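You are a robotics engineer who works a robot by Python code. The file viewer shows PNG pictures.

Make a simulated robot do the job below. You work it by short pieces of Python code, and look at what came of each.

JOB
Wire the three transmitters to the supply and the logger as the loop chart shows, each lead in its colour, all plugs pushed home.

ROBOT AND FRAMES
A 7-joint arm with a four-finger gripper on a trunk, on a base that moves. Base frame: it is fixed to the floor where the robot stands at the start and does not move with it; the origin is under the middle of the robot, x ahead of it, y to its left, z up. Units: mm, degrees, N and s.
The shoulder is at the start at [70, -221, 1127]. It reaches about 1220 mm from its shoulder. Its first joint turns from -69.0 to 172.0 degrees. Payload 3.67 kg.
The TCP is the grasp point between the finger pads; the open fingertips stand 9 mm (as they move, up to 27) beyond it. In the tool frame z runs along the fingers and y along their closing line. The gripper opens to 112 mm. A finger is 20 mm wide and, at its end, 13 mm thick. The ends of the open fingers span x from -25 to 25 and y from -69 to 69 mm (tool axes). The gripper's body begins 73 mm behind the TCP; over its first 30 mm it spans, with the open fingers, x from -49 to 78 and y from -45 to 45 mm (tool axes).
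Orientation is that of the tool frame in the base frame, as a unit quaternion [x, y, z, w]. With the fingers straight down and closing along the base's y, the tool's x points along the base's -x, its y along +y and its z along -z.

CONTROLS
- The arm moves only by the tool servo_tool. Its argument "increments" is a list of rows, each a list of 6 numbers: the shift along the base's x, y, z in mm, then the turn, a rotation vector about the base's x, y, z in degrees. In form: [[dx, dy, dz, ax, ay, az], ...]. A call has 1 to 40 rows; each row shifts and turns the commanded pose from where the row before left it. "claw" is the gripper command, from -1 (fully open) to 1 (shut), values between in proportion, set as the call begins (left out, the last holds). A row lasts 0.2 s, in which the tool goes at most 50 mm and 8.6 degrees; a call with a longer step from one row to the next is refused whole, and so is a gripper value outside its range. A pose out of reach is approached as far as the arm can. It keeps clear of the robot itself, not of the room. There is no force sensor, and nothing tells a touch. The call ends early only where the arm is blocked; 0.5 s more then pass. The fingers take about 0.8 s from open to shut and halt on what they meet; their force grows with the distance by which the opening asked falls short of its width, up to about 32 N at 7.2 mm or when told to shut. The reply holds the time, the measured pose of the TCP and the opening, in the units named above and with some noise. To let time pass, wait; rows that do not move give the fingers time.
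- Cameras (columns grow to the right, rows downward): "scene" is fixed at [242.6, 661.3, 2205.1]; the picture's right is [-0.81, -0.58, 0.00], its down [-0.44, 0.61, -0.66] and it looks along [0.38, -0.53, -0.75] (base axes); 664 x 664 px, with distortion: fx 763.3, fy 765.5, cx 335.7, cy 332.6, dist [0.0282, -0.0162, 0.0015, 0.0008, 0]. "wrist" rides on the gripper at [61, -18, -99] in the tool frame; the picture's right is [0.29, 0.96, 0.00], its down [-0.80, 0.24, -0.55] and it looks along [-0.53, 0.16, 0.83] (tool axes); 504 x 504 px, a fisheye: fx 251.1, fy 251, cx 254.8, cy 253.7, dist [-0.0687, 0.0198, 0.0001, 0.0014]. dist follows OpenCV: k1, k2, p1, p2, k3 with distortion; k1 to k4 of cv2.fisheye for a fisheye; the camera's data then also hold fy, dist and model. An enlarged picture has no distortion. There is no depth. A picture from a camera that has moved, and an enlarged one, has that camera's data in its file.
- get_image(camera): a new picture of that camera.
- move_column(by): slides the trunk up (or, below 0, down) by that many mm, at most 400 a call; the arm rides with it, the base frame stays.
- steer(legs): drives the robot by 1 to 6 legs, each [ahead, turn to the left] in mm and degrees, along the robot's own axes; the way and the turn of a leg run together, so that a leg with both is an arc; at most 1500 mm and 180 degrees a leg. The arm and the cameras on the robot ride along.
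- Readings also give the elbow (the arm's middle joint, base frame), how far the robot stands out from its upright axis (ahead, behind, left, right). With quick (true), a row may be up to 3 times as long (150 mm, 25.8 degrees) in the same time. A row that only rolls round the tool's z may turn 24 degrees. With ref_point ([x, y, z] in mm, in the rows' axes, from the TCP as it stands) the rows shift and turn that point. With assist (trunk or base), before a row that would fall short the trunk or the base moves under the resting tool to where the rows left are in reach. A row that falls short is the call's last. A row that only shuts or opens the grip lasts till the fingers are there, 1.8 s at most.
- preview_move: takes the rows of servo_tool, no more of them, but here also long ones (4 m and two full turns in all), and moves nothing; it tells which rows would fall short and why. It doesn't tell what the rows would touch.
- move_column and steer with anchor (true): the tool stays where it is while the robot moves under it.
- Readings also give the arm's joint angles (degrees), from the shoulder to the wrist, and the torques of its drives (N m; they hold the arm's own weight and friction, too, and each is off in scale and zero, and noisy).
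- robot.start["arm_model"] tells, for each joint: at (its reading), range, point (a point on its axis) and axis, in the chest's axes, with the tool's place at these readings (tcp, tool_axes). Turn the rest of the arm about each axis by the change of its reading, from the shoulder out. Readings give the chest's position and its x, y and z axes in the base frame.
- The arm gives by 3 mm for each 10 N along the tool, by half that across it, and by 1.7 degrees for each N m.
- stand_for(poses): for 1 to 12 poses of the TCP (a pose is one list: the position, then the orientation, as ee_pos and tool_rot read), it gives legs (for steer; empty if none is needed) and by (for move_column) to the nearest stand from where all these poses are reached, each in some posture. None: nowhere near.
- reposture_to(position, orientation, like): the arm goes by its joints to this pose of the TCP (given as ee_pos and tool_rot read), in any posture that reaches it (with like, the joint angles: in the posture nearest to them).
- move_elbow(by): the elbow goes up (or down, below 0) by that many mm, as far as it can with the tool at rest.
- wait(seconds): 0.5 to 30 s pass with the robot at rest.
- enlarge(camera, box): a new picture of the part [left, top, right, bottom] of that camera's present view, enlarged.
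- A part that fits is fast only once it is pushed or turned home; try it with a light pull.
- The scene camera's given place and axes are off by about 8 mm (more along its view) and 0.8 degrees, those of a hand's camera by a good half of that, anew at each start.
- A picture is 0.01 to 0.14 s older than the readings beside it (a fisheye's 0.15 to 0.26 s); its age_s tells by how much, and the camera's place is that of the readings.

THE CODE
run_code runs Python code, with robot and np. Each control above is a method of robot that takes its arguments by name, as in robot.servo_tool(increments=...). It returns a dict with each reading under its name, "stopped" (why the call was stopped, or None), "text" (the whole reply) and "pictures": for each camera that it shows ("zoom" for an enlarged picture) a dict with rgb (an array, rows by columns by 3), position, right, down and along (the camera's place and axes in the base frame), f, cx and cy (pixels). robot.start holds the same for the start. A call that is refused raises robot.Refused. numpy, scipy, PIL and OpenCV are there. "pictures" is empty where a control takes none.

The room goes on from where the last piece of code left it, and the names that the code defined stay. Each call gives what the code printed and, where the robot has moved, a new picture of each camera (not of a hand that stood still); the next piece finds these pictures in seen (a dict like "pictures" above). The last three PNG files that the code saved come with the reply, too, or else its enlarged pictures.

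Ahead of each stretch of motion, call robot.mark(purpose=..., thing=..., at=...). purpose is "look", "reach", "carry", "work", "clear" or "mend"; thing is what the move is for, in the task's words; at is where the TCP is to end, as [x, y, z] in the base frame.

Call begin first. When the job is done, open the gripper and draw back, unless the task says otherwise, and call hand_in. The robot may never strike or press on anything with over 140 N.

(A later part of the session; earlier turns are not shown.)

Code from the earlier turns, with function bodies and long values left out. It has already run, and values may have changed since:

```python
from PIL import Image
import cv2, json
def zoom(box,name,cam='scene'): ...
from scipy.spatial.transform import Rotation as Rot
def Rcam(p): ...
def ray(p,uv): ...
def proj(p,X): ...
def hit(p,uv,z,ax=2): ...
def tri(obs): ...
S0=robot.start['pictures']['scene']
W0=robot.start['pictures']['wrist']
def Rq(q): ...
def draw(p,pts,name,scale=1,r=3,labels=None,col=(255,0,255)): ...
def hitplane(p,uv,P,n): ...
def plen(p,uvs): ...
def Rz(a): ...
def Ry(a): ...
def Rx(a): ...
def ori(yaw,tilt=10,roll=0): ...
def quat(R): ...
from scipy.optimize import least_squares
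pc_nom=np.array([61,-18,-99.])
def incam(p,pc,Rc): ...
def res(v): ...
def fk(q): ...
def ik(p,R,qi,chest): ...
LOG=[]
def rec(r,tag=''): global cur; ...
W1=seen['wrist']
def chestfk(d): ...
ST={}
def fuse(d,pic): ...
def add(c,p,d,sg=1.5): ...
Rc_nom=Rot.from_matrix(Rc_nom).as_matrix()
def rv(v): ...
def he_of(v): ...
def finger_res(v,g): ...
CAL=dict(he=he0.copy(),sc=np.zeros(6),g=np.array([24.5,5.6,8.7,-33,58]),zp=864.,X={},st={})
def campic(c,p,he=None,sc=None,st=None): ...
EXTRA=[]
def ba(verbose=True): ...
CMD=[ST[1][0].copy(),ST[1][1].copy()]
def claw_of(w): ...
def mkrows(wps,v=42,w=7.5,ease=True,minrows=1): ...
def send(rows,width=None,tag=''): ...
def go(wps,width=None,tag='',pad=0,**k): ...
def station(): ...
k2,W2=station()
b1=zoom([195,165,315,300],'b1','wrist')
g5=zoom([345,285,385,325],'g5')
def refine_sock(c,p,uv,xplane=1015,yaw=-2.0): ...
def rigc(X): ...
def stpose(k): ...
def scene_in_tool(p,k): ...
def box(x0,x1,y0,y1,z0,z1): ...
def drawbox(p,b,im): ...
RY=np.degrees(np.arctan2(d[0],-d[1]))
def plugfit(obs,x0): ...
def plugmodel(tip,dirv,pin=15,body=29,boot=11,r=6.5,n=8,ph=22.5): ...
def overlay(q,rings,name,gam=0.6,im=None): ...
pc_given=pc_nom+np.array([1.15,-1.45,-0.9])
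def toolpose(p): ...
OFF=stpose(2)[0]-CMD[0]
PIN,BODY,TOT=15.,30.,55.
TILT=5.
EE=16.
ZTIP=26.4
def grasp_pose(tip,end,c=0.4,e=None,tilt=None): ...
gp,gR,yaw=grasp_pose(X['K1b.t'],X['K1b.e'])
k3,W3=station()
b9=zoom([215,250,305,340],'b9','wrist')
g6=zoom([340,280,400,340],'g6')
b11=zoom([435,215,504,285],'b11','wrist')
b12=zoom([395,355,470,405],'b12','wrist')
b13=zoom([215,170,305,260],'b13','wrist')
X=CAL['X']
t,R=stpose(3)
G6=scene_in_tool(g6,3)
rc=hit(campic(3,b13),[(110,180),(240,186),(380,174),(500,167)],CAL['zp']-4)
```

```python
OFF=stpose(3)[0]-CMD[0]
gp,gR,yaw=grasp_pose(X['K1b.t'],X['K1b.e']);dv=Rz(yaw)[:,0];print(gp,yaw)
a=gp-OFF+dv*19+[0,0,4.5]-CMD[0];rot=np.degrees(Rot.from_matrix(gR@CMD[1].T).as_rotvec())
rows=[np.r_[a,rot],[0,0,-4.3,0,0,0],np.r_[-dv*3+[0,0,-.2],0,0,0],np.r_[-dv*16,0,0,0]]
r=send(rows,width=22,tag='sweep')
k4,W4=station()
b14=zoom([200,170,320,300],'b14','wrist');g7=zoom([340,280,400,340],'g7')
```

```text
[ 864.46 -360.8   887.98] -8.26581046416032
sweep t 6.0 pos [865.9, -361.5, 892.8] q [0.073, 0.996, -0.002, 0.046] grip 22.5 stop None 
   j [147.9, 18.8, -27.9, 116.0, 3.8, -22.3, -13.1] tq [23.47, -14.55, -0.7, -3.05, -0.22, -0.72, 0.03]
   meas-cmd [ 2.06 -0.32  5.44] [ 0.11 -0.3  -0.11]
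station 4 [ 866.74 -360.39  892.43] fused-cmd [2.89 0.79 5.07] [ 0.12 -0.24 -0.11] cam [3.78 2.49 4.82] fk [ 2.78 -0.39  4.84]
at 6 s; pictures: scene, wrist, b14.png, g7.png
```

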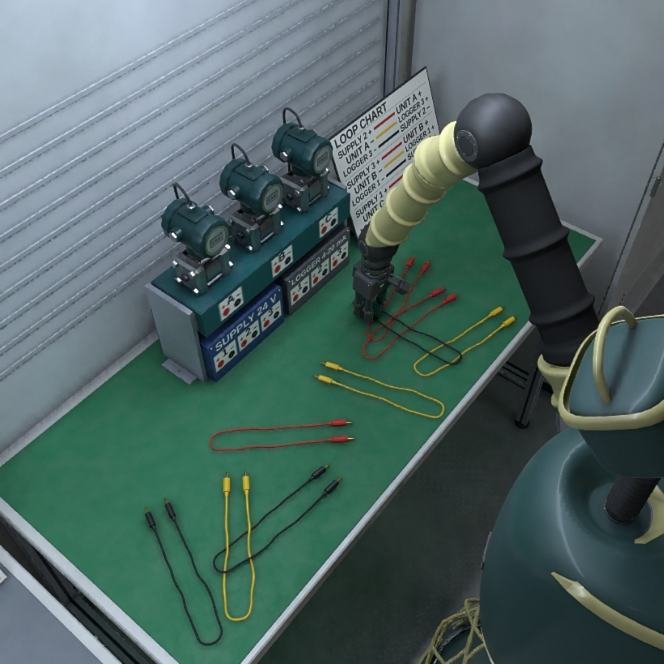

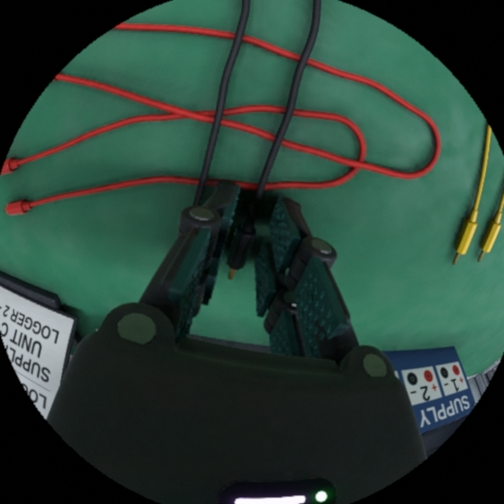

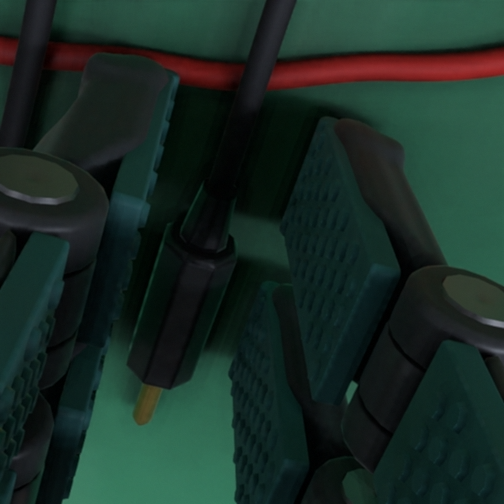

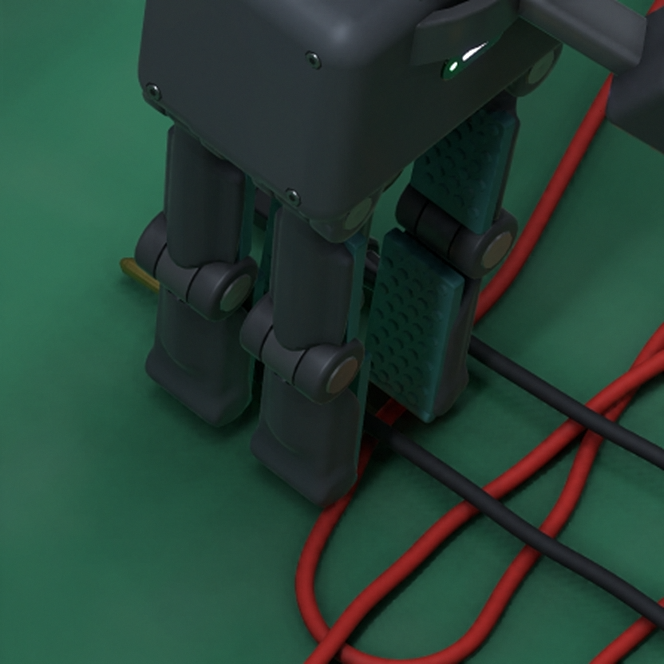

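```python
r=robot.get_image(camera='wrist');p=r['pictures']['wrist'];print(p['age_s'],W4['age_s'],b14['age_s'],W3['age_s'],W2['age_s'],toolpose(p)[0],np.abs(p['rgb'].astype(int)-W4['rgb']).mean())
b15=zoom([200,170,320,300],'b15','wrist');g8=zoom([358,305,388,335],'g8')
draw(campic(4,p),[X[k] for k in('K1b.t','Y2a.t','Y2b.t','S1+','S1-','S2+','supBL')],'o1',scale=2)
```

```text
0.253 0.253 0.253 0.23 0.241 [ 867.63 -358.69  892.17] 1.999961944654405
at 6 s; pictures: b15.png, g8.png, o1.png
```

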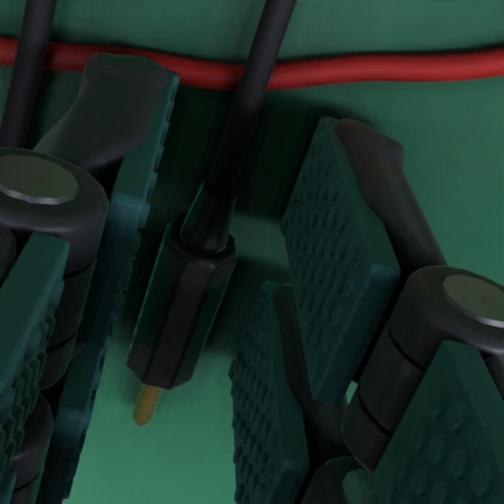

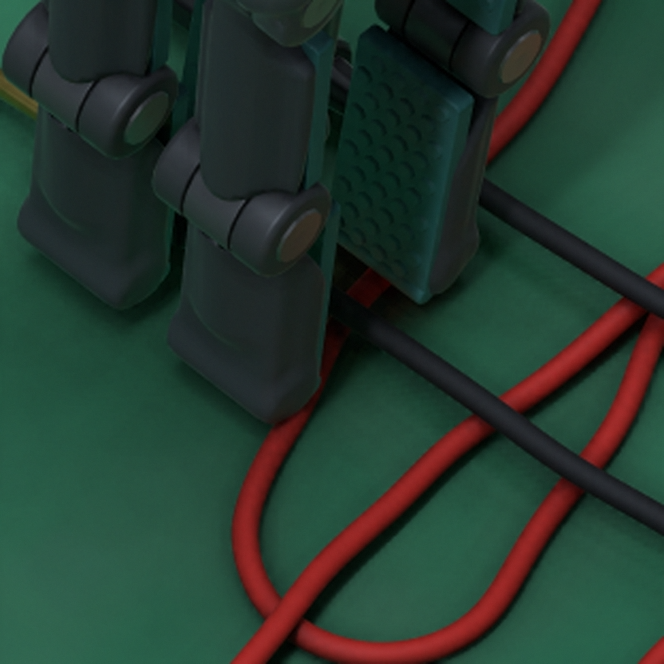

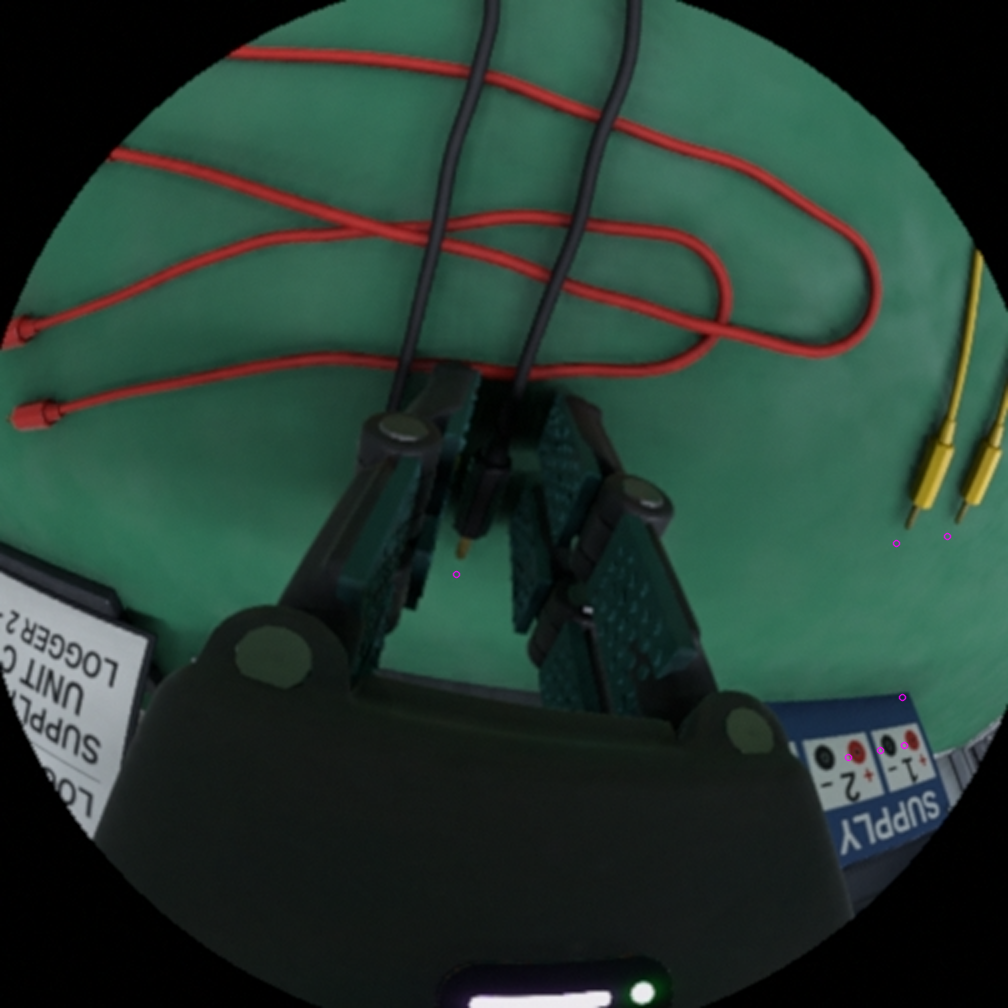

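```python
b16=zoom([435,215,504,285],'b16','wrist');b17=zoom([395,345,470,405],'b17','wrist')
def pnp(k,obs,prior=(10,0.15)):
    def f(d): return np.r_[np.concatenate([(proj(campic(k,p,st=d),CAL['X'][n])-uv)/sg for p,n,uv,sg in obs]),d[:3]/prior[0],d[3:]/prior[1]]
    s=least_squares(f,np.zeros(6));print('pnp',ST[k][0]+s.x[:3],s.x,'res',s.fun[:-6],'sd',np.sqrt(np.diag(np.linalg.inv(s.jac.T@s.jac))));return s.x
```

```text
at 6 s; pictures: b16.png, b17.png
```

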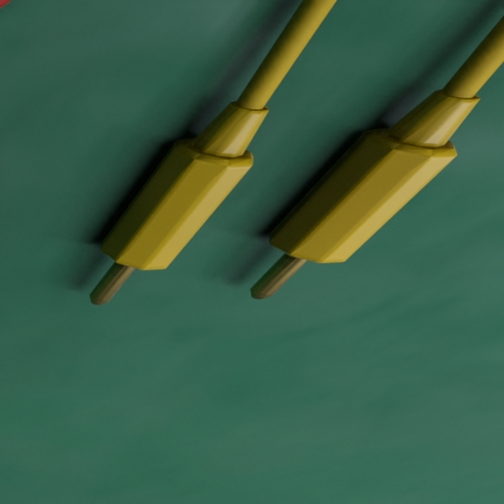

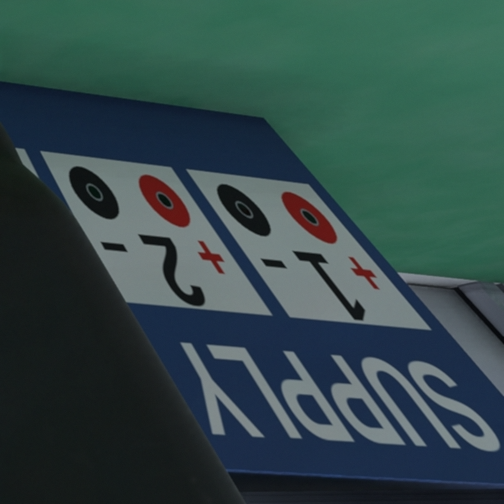

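```python
d=pnp(4,[(b16,'Y2a.t',(94,303),2.5),(b16,'Y2a.e',(252,107),2.5),(b16,'Y2b.t',(254,297),2.5),(b16,'Y2b.e',(462,94),2.5),(b17,'S2-',(93,192),1.2),(b17,'S2+',(164,201),1.2),(b17,'S1-',(243,210),1.2),(b17,'S1+',(309,217),1.2),(b17,'supBL',(263,118),2),(b15,'K1b.t',(141,423),2)],prior=(10,0.4))
q=campic(4,b15,st=d)
print('red now',hit(q,[(10,48),(200,73),(300,72),(400,67),(495,65)],CAL['zp']-4))
print('red st3',hit(campic(3,b13),[(110,180),(240,186),(380,174),(500,167)],CAL['zp']-4))
print('red st2',hit(campic(2,b1),[(90,-4),(180,4),(280,3),(350,-4)],CAL['zp']-4))
print('scene g5',hit(campic('S',g5),[(430,655),(490,530),(545,455),(600,385),(655,310)],CAL['zp']-4))
print('scene g6',hit(campic('S',g6),[(318,570),(338,520),(372,455),(397,400),(510,270)],CAL['zp']-4))
print('scene g7',hit(campic('S',g7),[(305,570),(330,520),(364,455),(392,410),(490,297)],CAL['zp']-4))
```

```text
pnp [ 874.97 -361.51  892.55] [ 8.23 -1.12  0.12 -0.1   0.32  0.04] res [ 0.39  0.24 -0.15 -0.33  0.87  0.41 -0.44  0.63  0.51  0.01 -0.23 -0.65  0.18 -0.4  -0.37  0.13  0.39  0.48 -0.52 -0.08] sd [0.5  0.38 0.48 0.14 0.14 0.11]
red now [[ 852.34 -394.61  861.1 ]
 [ 851.75 -366.58  861.1 ]
 [ 849.26 -351.97  861.1 ]
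 [ 846.2  -337.62  861.1 ]
 [ 843.73 -324.02  861.1 ]]
red st3 [[ 852.08 -374.44  861.1 ]
 [ 850.37 -360.65  861.1 ]
 [ 846.46 -346.28  861.1 ]
 [ 843.51 -334.06  861.1 ]]
red st2 [[ 854.11 -397.24  861.1 ]
 [ 852.69 -376.03  861.1 ]
 [ 848.83 -352.68  861.1 ]
 [ 844.74 -336.72  861.1 ]]
scene g5 [[ 845.2  -340.94  861.1 ]
 [ 851.41 -366.77  861.1 ]
 [ 852.85 -384.11  861.1 ]
 [ 853.76 -400.79  861.1 ]
 [ 855.23 -418.5   861.1 ]]
scene g6 [[ 839.75 -322.03  861.1 ]
 [ 843.93 -336.06  861.1 ]
 [ 848.03 -355.48  861.1 ]
 [ 852.21 -371.65  861.1 ]
 [ 852.68 -417.27  861.1 ]]
scene g7 [[ 841.99 -320.47  861.1 ]
 [ 845.31 -335.09  861.1 ]
 [ 849.43 -354.51  861.1 ]
 [ 851.52 -368.64  861.1 ]
 [ 851.96 -408.12  861.1 ]]
at 6 s; pictures: none, as the robot has not moved
```

```python
robot.mark(purpose='mend',thing='black lead',at=[float(x) for x in gp])
OFF=np.array([0.5,0.4,0.5])
a=gp-OFF+dv*28-CMD[0]
rows=[[0,0,7,0,0,0],np.r_[a[0],a[1],0,0,0,0],[0]*6,[0,0,a[2]-7,0,0,0],[0]*6,[0]*6]
r=send(rows,tag='ahead')
k5,W5=station()
g9=zoom([345,290,395,340],'g9')
```

```text
ahead t 7.3 pos [892.5, -365.9, 889.4] q [0.073, 0.996, -0.003, 0.043] grip 21.9 stop None 
   j [145.9, 19.1, -27.1, 112.2, 3.9, -24.4, -12.6] tq [30.62, -17.41, -0.99, -8.51, -0.1, -0.05, 0.02]
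   meas-cmd [ 0.84 -0.68  1.92] [ 0.03  0.05 -0.12]
station 5 [ 892.54 -366.3   889.53] fused-cmd [ 0.87 -1.07  2.05] [ 0.01  0.06 -0.14] cam [ 0.79 -1.76  2.1 ] fk [ 1.11 -0.5   2.23]
at 7 s; pictures: scene, wrist, g9.png
```

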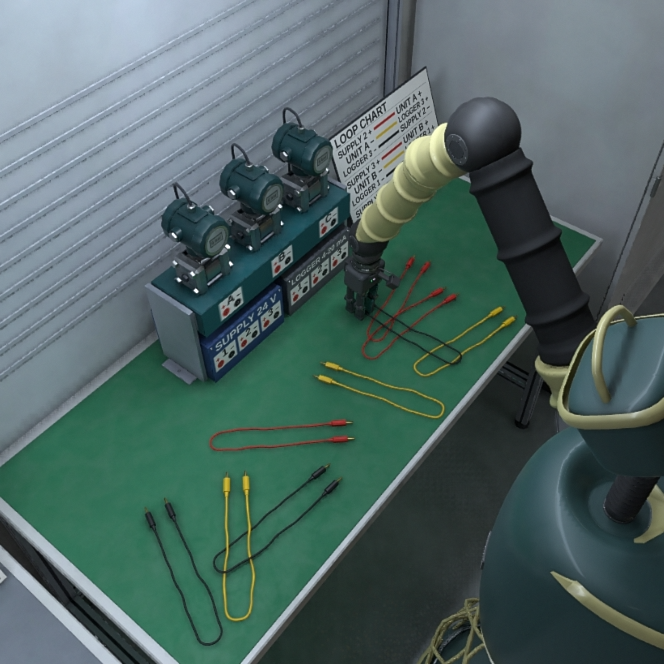

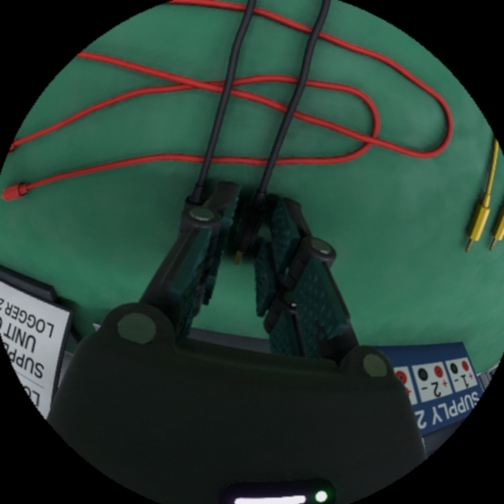

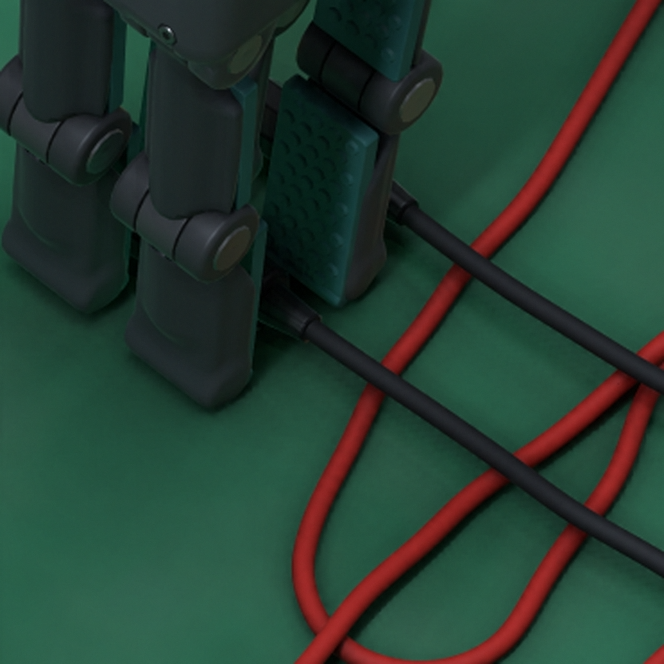

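```python
rows=[np.r_[-dv*14+[0,0.4,1.0],0,0,0],np.r_[-dv*14.5,0,0,0],[0]*6]
r=send(rows,tag='back')
k6,W6=station()
g10=zoom([345,290,395,340],'g10');b18=zoom([200,170,320,300],'b18','wrist')
```

```text
back t 8.2 pos [863.4, -362.3, 889.4] q [0.072, 0.996, -0.003, 0.044] grip 21.9 stop None 
   j [147.8, 18.7, -27.9, 116.4, 3.6, -21.9, -13.0] tq [30.68, -18.15, -0.47, -7.77, 0.02, -0.15, 0.11]
   meas-cmd [-0.06 -1.57  0.92] [ 0.01 -0.06 -0.  ]
station 6 [ 863.8  -361.86  889.24] fused-cmd [ 0.34 -1.14  0.76] [-0.03 -0.01 -0.05] cam [ 0.94 -1.55  0.44] fk [-0.06  0.57  1.1 ]
at 8 s; pictures: scene, wrist, g10.png, b18.png
```

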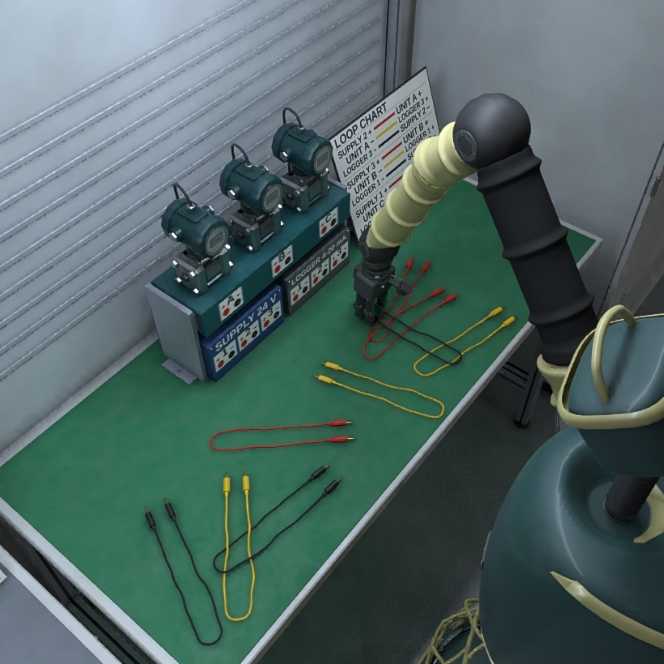

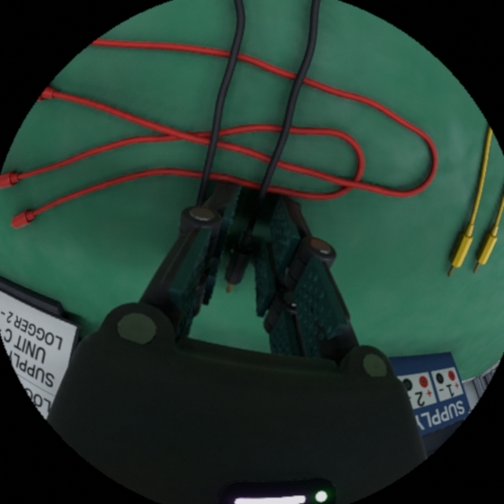

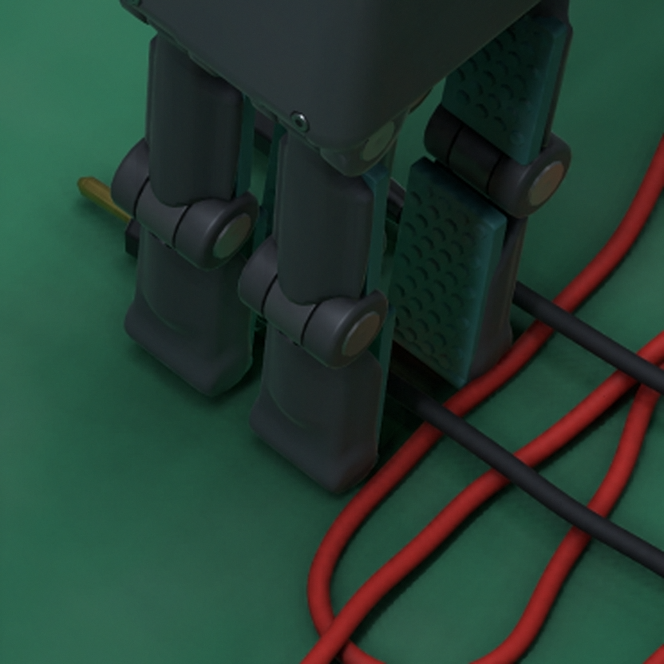

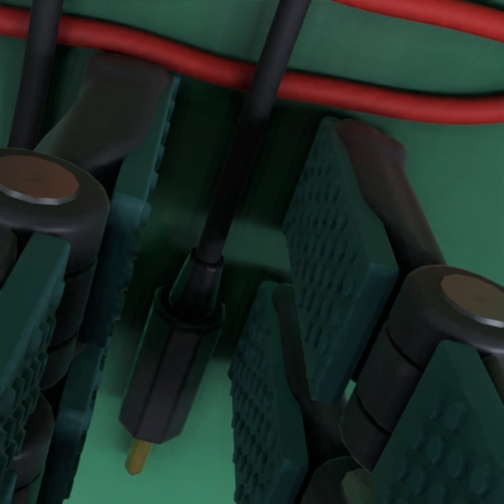

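```python
t,R=ST[6]
print((hit(campic(6,b18),[(133,474),(208,258)],866.0)-t)@R)
robot.mark(purpose='reach',thing='black lead',at=[float(x) for x in t])
r=send([[0]*6,[0]*6],width=0,tag='close')
k7,W7=station()
b19=zoom([200,170,320,300],'b19','wrist');b20=zoom([212,250,262,300],'b20','wrist');g11=zoom([345,290,395,340],'g11')
```

```text
[[-54.64   0.6   28.13]
 [ -1.71   0.64  23.48]]
close t 9.3 pos [863.4, -362.7, 888.9] q [0.072, 0.996, -0.003, 0.043] grip 12.2 stop None 
   j [147.8, 18.8, -27.9, 116.3, 3.6, -22.0, -13.0] tq [31.14, -18.23, -0.54, -8.9, -0.04, 0.04, 0.06]
   meas-cmd [-0.06 -1.97  0.42] [ 0.02  0.05 -0.  ]
station 7 [ 863.74 -361.71  889.12] fused-cmd [ 0.27 -0.98  0.64] [ 0.04  0.05 -0.04] cam [ 0.6  -0.53  0.63] fk [0.29 0.09 1.11]
at 9 s; pictures: scene, wrist, b19.png, b20.png, g11.png
```

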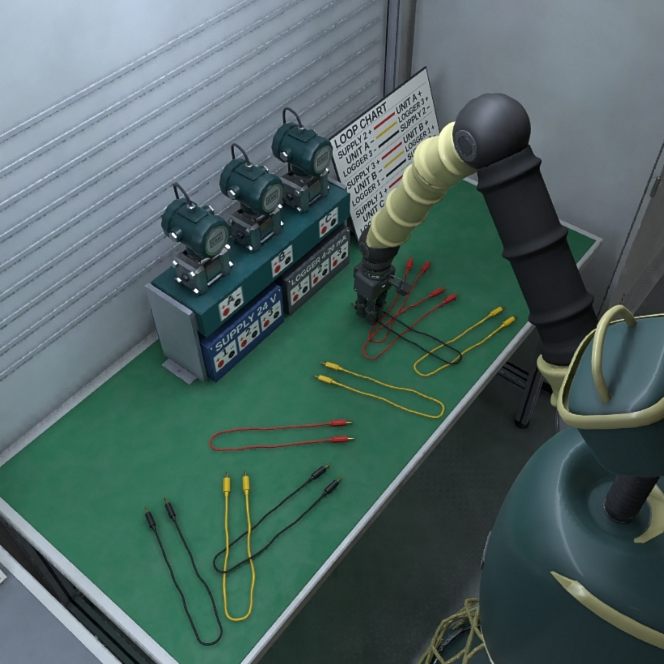

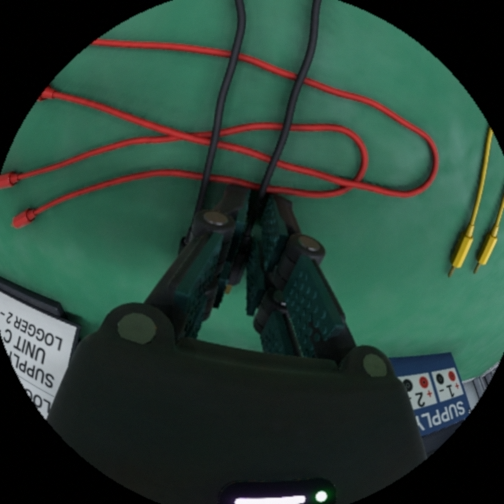

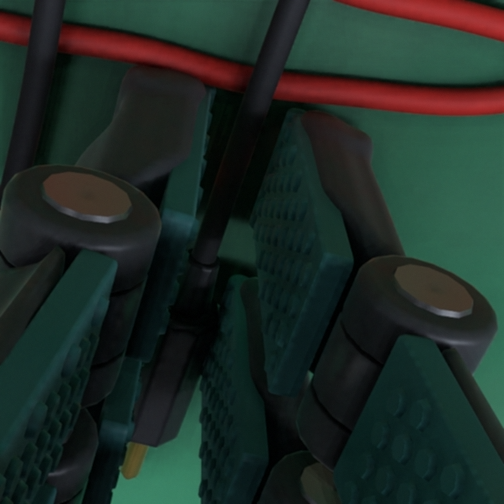

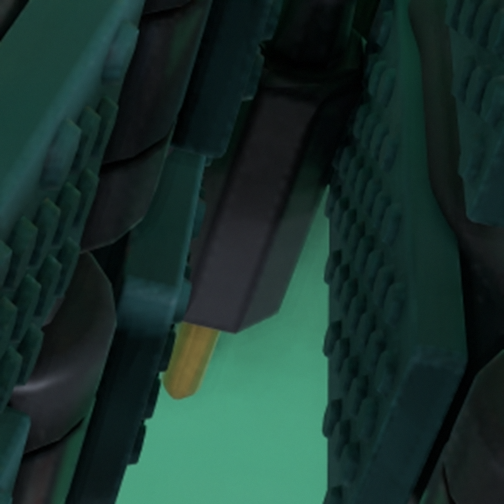

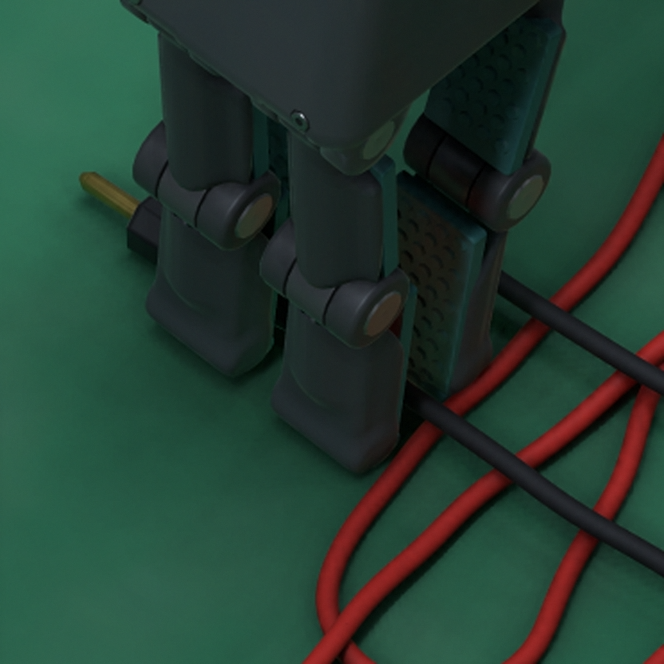

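```python
EXTRA[:]=[rigc,lambda X:np.array([(np.mean([X[n][2] for n in X if '.' in n])-866.4)/0.4])]
ba();X=CAL['X'];d=X['L3-']-X['S1+'];RY=np.degrees(np.arctan2(d[0],-d[1]));NX=Rz(RY)[:,0];NY=Rz(RY)[:,1];print(RY,X['S3-'],X['L1-'])
tipT,e=tri([(campic('T',b20),(177,398)),(scene_in_tool(g11,7),(80,178))]);print(tipT,e,hit(campic('T',b20),(177,398),0,1))
def ins_pose(s,gap,tipT,tilt=5.3,roll=0,yaw=0):
    R=ori(RY+yaw,tilt,roll);return CAL['X'][s]-NX*gap-R@tipT,R
tipT=np.array([-55.,0,27.3])
p,R=ins_pose('S3-',8,tipT);print(p)
robot.mark(purpose='carry',thing='black lead',at=[float(x) for x in p])
OFF=np.array([0.3,0,0.4])
r=go([(CMD[0]+[3,2,30],CMD[1]),(p-NX*28+[0,-25,8]-OFF,R),(p-OFF,R)],v=38,pad=2,tag='preS3-')
k8,W8=station()
def look_sock(k,s,tipT,n='',wspan=50,sspan=30):
    t,R=stpose(k);c=(CAL['X'][s]+t+R@tipT)/2
    u=proj(campic(k,cur['W']),c);a=zoom([u[0]-wspan/2,u[1]-wspan/2,u[0]+wspan/2,u[1]+wspan/2],'w'+n,'wrist')
    u=proj(campic('S',S0),c);b=zoom([u[0]-sspan/2,u[1]-sspan/2,u[0]+sspan/2,u[1]+sspan/2],'s'+n)
    return a,b
wa,sa=look_sock(k8,'S3-',tipT,wspan=70)
```

```text
rms 0.518813003221821 
he [ 6.55  1.33 -6.43  0.04  0.18 -0.22] [0.4  0.31 0.68 0.08 0.14 0.11] 
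sc [-7.08  4.26  1.89  0.46  0.02 -0.49] [5.06 3.74 4.07 0.1  0.15 0.14] 
g [ 24.77   5.12   7.69 -36.17  58.02] zp 866.3236657898848 0.4032844020505836
0 [-0.13 -0.09  0.18  0.05  0.   -0.02]
1 [ 1.29 -0.34 -0.35 -0.04 -0.06 -0.05]
2 [-0.74 -0.3   0.03 -0.   -0.02  0.03]
3 [-0.09  0.83  0.28  0.03  0.09  0.01]
-3.576450343585131 [1022.28 -212.13  905.27] [1016.02 -313.93  905.2 ]
[-56.6    0.23  28.34] [0.5, 0.5] [-56.8    0.    27.82]
[ 957.12 -208.06  927.37]
preS3- t 11.4 pos [957.2, -209.5, 928.6] q [0.032, 0.998, -0.002, 0.048] grip 12.2 stop None 
   j [143.2, 7.9, -16.8, 107.0, 7.6, -30.4, -5.5] tq [38.42, -9.64, -2.09, -10.84, -0.02, 0.14, 0.04]
   meas-cmd [ 0.38 -1.44  1.63] [-0.07 -0.21 -0.1 ]
station 8 [ 957.49 -208.79  928.47] fused-cmd [ 0.67 -0.73  1.5 ] [-0.05 -0.16 -0.03] cam [ 1.01 -0.37  1.11] fk [ 0.55 -0.01  2.  ]
at 11 s; pictures: scene, wrist, w.png, s.png
```

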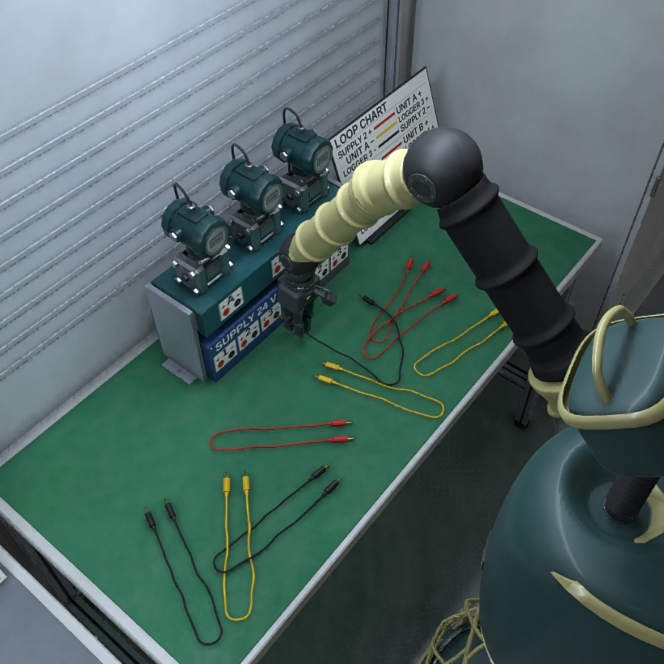

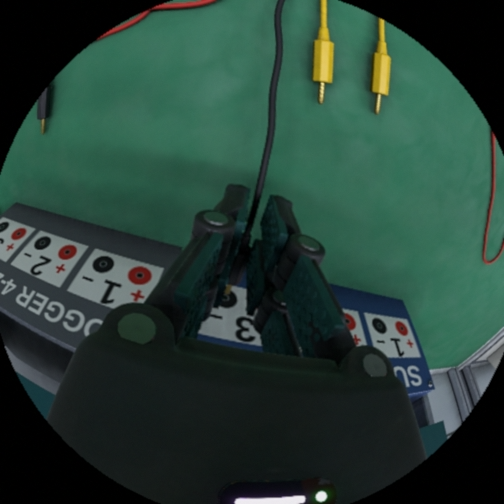

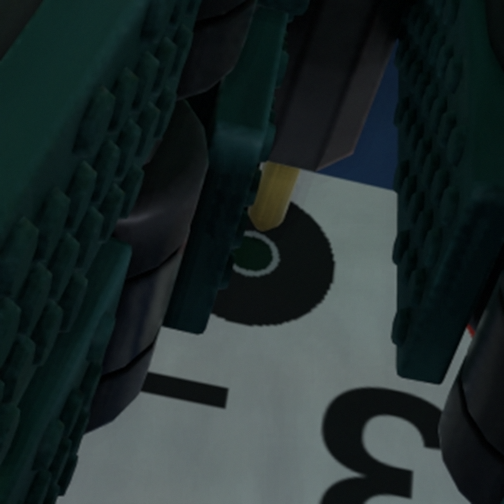

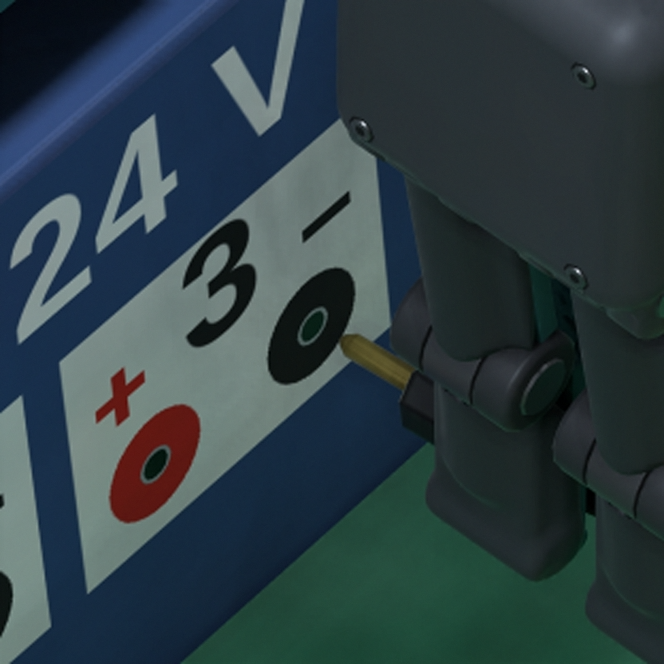

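```python
from scipy.spatial import ConvexHull
def pinpts(tip,dv,r=2.0,ln=13):
    dv=dv/np.linalg.norm(dv);a=np.cross([0,0,1.],dv);a/=np.linalg.norm(a);b=np.cross(dv,a);t=np.radians(np.arange(0,360,15))[:,None]
    c=np.cos(t)*a+np.sin(t)*b
    return np.r_[tip+0.75*c,tip-2.0*dv+r*c,tip-ln*dv+r*c]
def sil(q,tip,dv,r=2.0,ln=13):
    u=proj(q,pinpts(tip,dv,r,ln));return u[ConvexHull(u).vertices]
def sdist(poly,pts):
    a=poly;b=np.roll(poly,-1,0);e=b-a;ln=np.linalg.norm(e,axis=1);n=np.c_[e[:,1],-e[:,0]]/ln[:,None]
    return (pts@n.T-(a*n).sum(1)).max(1)
def brass(p):
    im=cv2.GaussianBlur(p['rgb'].astype(np.float32),(0,0),0.8);R,G,B=im[...,0],im[...,1],im[...,2]
    m=((G-B)>0.2*G+3)&(R>0.93*G)&(G>0.55*R)&(G>22)
    return cv2.morphologyEx(cv2.morphologyEx(m.astype(np.uint8),cv2.MORPH_OPEN,np.ones((3,3))),cv2.MORPH_CLOSE,np.ones((7,7)))
def pin_contour(q,tip,dv,back):
    m=brass(q);roi=np.zeros_like(m);cv2.fillPoly(roi,[np.round(sil(q,tip+3*dv,dv,4.5,back+6)).astype(np.int32)],1)
    n,lab,st,_=cv2.connectedComponentsWithStats(m*roi)
    if n<2: return np.zeros((0,2))
    mm=(lab==1+np.argmax(st[1:,4])).astype(np.uint8);c=max(cv2.findContours(mm,cv2.RETR_EXTERNAL,cv2.CHAIN_APPROX_NONE)[0],key=len)[:,0].astype(float)
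    u0,u1=proj(q,[tip,tip-back*dv]);ax=(u1-u0)/np.linalg.norm(u1-u0);s=(c-u0)@ax
    return c[s<s.min()+np.linalg.norm(u1-u0)]
def sock_px_fit(q,Xs):
    ez=np.array([0,0,1.]);g=np.arange(-13,13.01,0.1);U,V=np.meshgrid(g,g)
    m=proj(q,Xs+U.reshape(-1,1)*NY+V.reshape(-1,1)*ez).astype(np.float32).reshape(len(g),len(g),2)
    rgb=cv2.GaussianBlur(cv2.remap(q['rgb'],m[...,0],m[...,1],cv2.INTER_LINEAR).astype(np.float32),(0,0),1.2)
    im=np.ascontiguousarray(rgb[...,2]);c=np.zeros(2)
    for it in range(3):
        pts=[];w_=(2.8,1.3,0.8)[it]
        for a in np.radians(np.arange(0,360,4)):
            rr=np.arange(RS-w_,RS+w_,0.05);v=cv2.remap(im,((c[0]+rr*np.cos(a)+13)/0.1).astype(np.float32)[None],((c[1]+rr*np.sin(a)+13)/0.1).astype(np.float32)[None],cv2.INTER_LINEAR)[0]
            gr=np.gradient(v)
            if v[-1]>v[0]*1.9+5 and v[-1]>35:
                w=np.maximum(gr-0.4*gr.max(),0);r_=(rr*w).sum()/w.sum();pts.append((c[0]+r_*np.cos(a),c[1]+r_*np.sin(a)))
        pts=np.array(pts)
        if len(pts)<12: return None,len(pts),0
        s=least_squares(lambda x:np.r_[np.hypot(pts[:,0]-x[0],pts[:,1]-x[1])-x[2],(x[2]-RS)*2],[c[0],c[1],RS],loss='cauchy',f_scale=0.15);c=s.x[:2]
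    return proj(q,Xs+c[0]*NY+c[1]*ez),int((np.abs(s.fun[:-1])<0.25).sum()),s.x[2]
RS=9.5
def measure(k,s,wa,sa,tipT,dirT=None,back=9,su=(None,None),show=True):
    t,R=stpose(k);Xs=CAL['X'][s];dirT=np.array([-np.cos(np.radians(TILT)),0,np.sin(np.radians(TILT))]) if dirT is None else dirT
    qs=[];info=[]
    for (c,p),u in zip(((k,wa),('S',sa)),su):
        q=campic(c,p);n=r_=0
        if u is None: u,n,r_=sock_px_fit(q,Xs)
        d=np.zeros(2) if u is None else u-proj(q,Xs);q['cx']+=d[0];q['cy']+=d[1];qs.append(q);info.append((np.round(d,1).tolist(),n,round(r_,2)))
    tip0=t+R@tipT;dv0=R@dirT;x=np.zeros(5)
    def un(x): return tip0+x[:3],rv([0,x[3],x[4]])@dv0
    for it in range(2):
        cs=[pin_contour(q,*un(x),back) for q in qs];sc=[np.linalg.norm(np.diff(proj(q,[Xs,Xs+np.array(q['right'])]),axis=0)) for q in qs]
        def f(x):
            tip,dv=un(x);return np.concatenate([(sdist(sil(q,tip,dv,2.0,16),c)+0.5)/m/0.1/2 for q,c,m in zip(qs,cs,sc) if len(c)]+[x[:3]/2.5,x[3:]/1.0])
        so=least_squares(f,x,loss='soft_l1',f_scale=0.7,diff_step=None);x=so.x
    tip,dv=un(x);rel=np.array([(tip-Xs)@NX,(tip-Xs)@NY,tip[2]-Xs[2]])
    pit=np.degrees(np.arcsin(dv[2]));yw=np.degrees(np.arctan2(dv@NY,dv@NX))
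    print(s,'tip-socket (along,left,up)',rel,'pitch %.1f yaw %.1f'%(pit,yw),'tipT',(tip-t)@R,'rms %.2f'%np.sqrt(np.mean(so.fun**2)),'n',[len(c) for c in cs],info)
    if show:
        ims=[]
        for q,c in zip(qs,cs):
            im=np.ascontiguousarray((255*(q['rgb']/255.)**0.7).astype(np.uint8));a=np.radians(np.arange(0,360,10))[:,None]
            for r_ in(RS,): cv2.polylines(im,[np.round(proj(q,Xs+r_*(np.cos(a)*NY+np.sin(a)*[0,0,1]))*16).astype(np.int32)],True,(0,255,255),1,cv2.LINE_AA,4)
            cv2.polylines(im,[np.round(sil(q,tip,dv)*16).astype(np.int32)],True,(255,0,255),1,cv2.LINE_AA,4)
            cv2.circle(im,tuple(np.round(proj(q,Xs)*16).astype(int)),16,(0,255,255),-1,cv2.LINE_AA,4)
            ims.append(cv2.resize(im,(504,504),interpolation=cv2.INTER_AREA))
        Image.fromarray(np.hstack(ims)).save('meas.png')
    return rel,pit,yw,(tip-t)@R
tipT=np.array([-56.6,0.2,28.3])
m=measure(k8,'S3-',wa,sa,tipT)
```

```text
S3- tip-socket (along,left,up) [-6.43  0.07  1.4 ] pitch 0.2 yaw 0.2 tipT [-56.1    0.82  27.26] rms 1.33 n [124, 106] [([-9.3, -4.2], 46, np.float64(9.55)), ([-0.5, 1.1], 88, np.float64(9.55))]
at 11 s; pictures: meas.png
```

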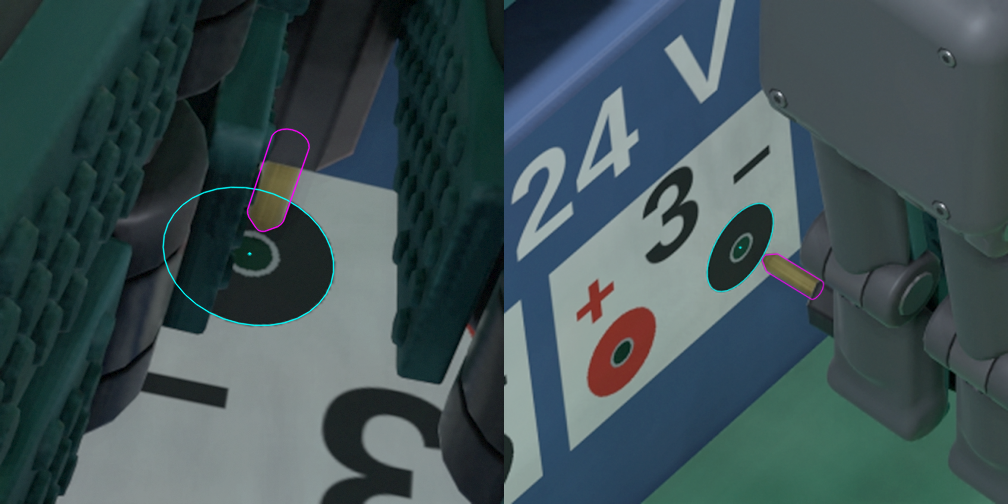

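```python
tipT=m[3]
robot.mark(purpose='work',thing='black lead',at=[float(x) for x in ins_pose('S3-',-15,tipT)[0]])
r=send([np.r_[NX*4.5+[0,0,-1.4],0,0,0],[0]*6,[0]*6],tag='mouth')
k,_=station();wa,sa=look_sock(k,'S3-',tipT,wspan=60);m=measure(k,'S3-',wa,sa,tipT)
```

```text
mouth t 12.0 pos [962.3, -209.2, 926.8] q [0.032, 0.998, -0.002, 0.047] grip 12.2 stop None 
   j [142.7, 8.0, -16.7, 106.2, 7.6, -30.7, -5.5] tq [38.88, -9.56, -1.68, -10.87, 0.02, 0.14, 0.03]
   meas-cmd [ 0.99 -0.86  1.23] [-0.06 -0.09 -0.1 ]
station 9 [ 962.66 -208.6   927.16] fused-cmd [ 1.34 -0.26  1.59] [ 0.   -0.1  -0.05] cam [1.7  0.01 1.81] fk [1.36 0.37 1.9 ]
S3- tip-socket (along,left,up) [-1.11  0.1  -0.44] pitch -1.0 yaw -0.0 tipT [-56.25   0.35  27.75] rms 1.18 n [141, 106] [([-6.1, -0.8], 46, np.float64(9.51)), ([-0.5, 1.1], 85, np.float64(9.55))]
at 12 s; pictures: scene, wrist, w.png, s.png, meas.png
```

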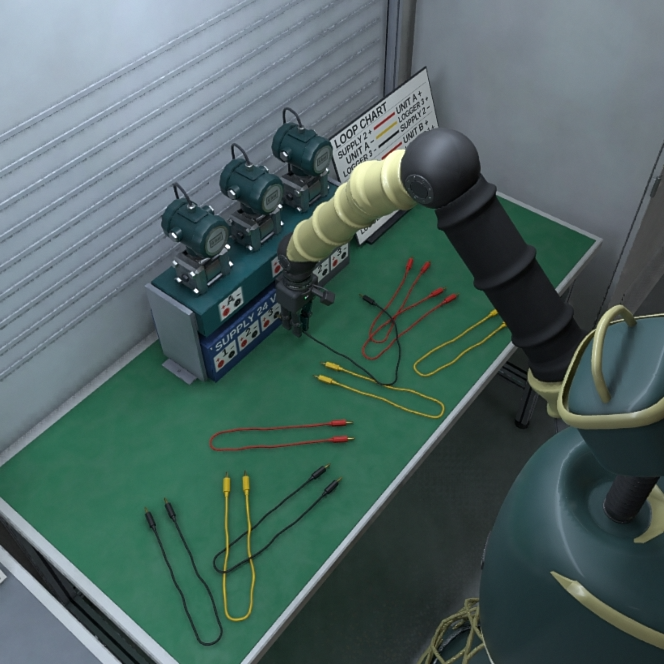

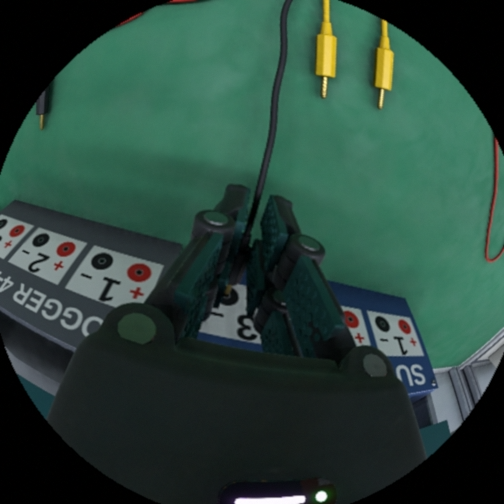

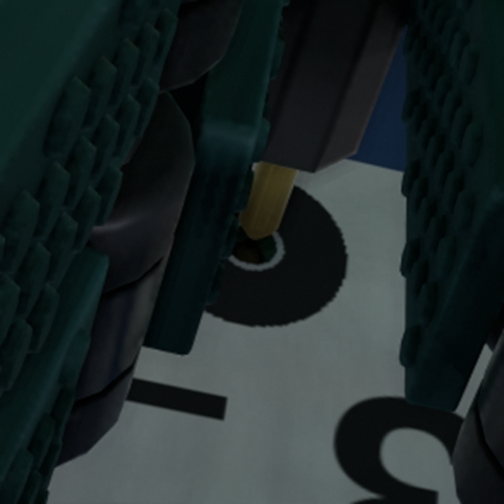

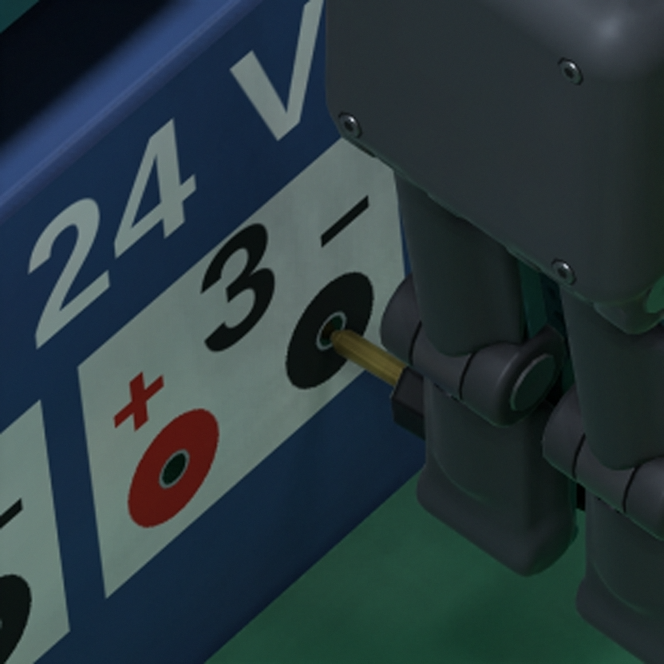

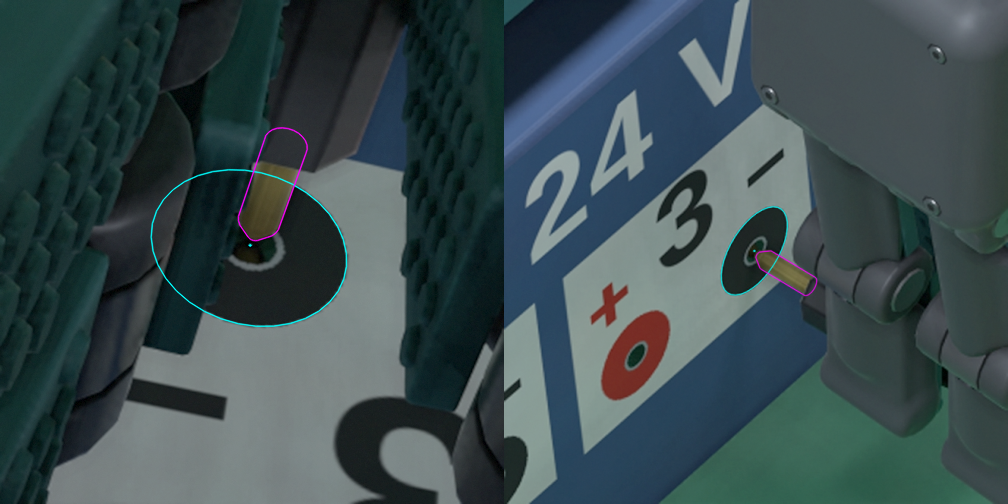

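```python
r=send([np.r_[NX*4+[0,0,.2],0,0,0],np.r_[NX*8,0,0,0],np.r_[NX*6,0,0,0],[0]*6,[0]*6],tag='push')
k,_=station();wa,sa=look_sock(k,'S3-',tipT+[15,0,0],wspan=60,sspan=40)
def depth(k,s,tipT):
    t,R=stpose(k);d=t+R@tipT-CAL['X'][s];print('tip rel socket by readings',np.array([d@NX,d@NY,d[2]]))
depth(k,'S3-',tipT);depth(9,'S3-',tipT)
```

```text
push t 13.1 pos [976.3, -209.5, 925.1] q [0.033, 0.998, -0.002, 0.045] grip 12.2 stop None 
   j [141.4, 8.1, -16.6, 103.9, 7.6, -32.0, -5.1] tq [39.55, -10.75, -0.96, -16.95, 0.28, 2.64, -0.04]
   meas-cmd [-2.98 -0.04 -0.67] [-0.05  0.14 -0.21]
station 10 [ 975.58 -209.23  925.58] fused-cmd [-3.7   0.23 -0.19] [-0.1   0.13 -0.19] cam [-4.5   0.2   0.37] fk [-3.54  0.82 -0.36]
tip rel socket by readings [11.54  0.57 -1.77]
tip rel socket by readings [-1.31  0.58  0.04]
at 13 s; pictures: scene, wrist, w.png, s.png
```

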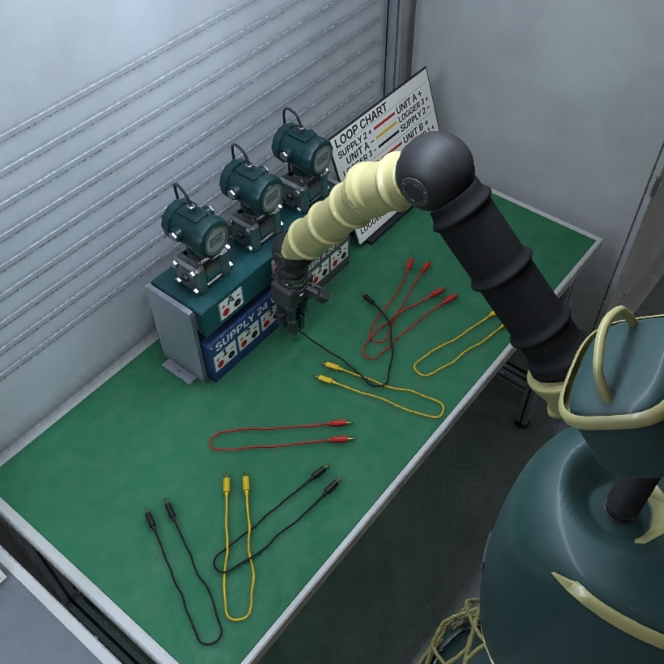

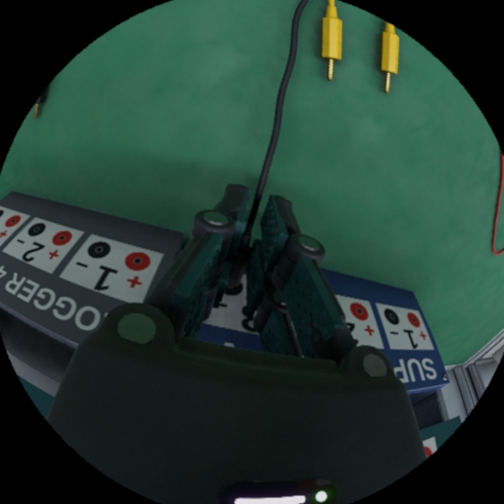

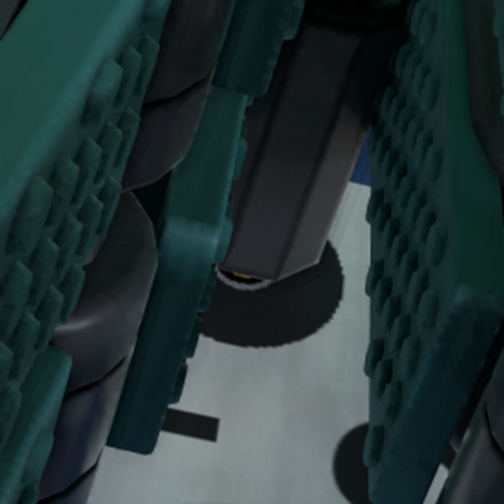

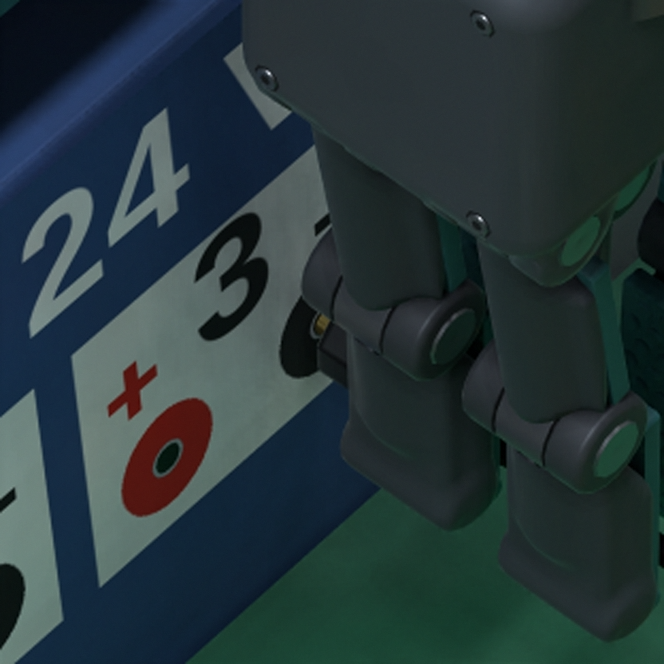

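```python
r=send([np.r_[NX*4+[0,0,1.5],0,0,0],np.r_[NX*3+[0,0,.7],0,0,0],[0]*6,[0]*6],tag='push2')
k,_=station();wa,sa=look_sock(k,'S3-',tipT+[15,0,0],wspan=60,sspan=40);depth(k,'S3-',tipT)
```

```text
push2 t 14.0 pos [980.1, -210.4, 926.1] q [0.033, 0.999, -0.002, 0.038] grip 12.2 stop None 
   j [140.9, 8.2, -16.6, 102.7, 7.5, -33.6, -5.0] tq [42.5, -11.77, -0.04, -22.65, 0.65, 4.66, 0.0]
   meas-cmd [-6.16 -0.5  -1.87] [-0.02  0.94 -0.21]
station 11 [ 980.16 -209.98  926.37] fused-cmd [-6.11 -0.08 -1.6 ] [-0.01  0.97 -0.21] cam [-5.8  -0.08 -1.27] fk [-6.62  0.78 -1.7 ]
tip rel socket by readings [15.83  0.1  -1.84]
at 14 s; pictures: scene, wrist, w.png, s.png
```

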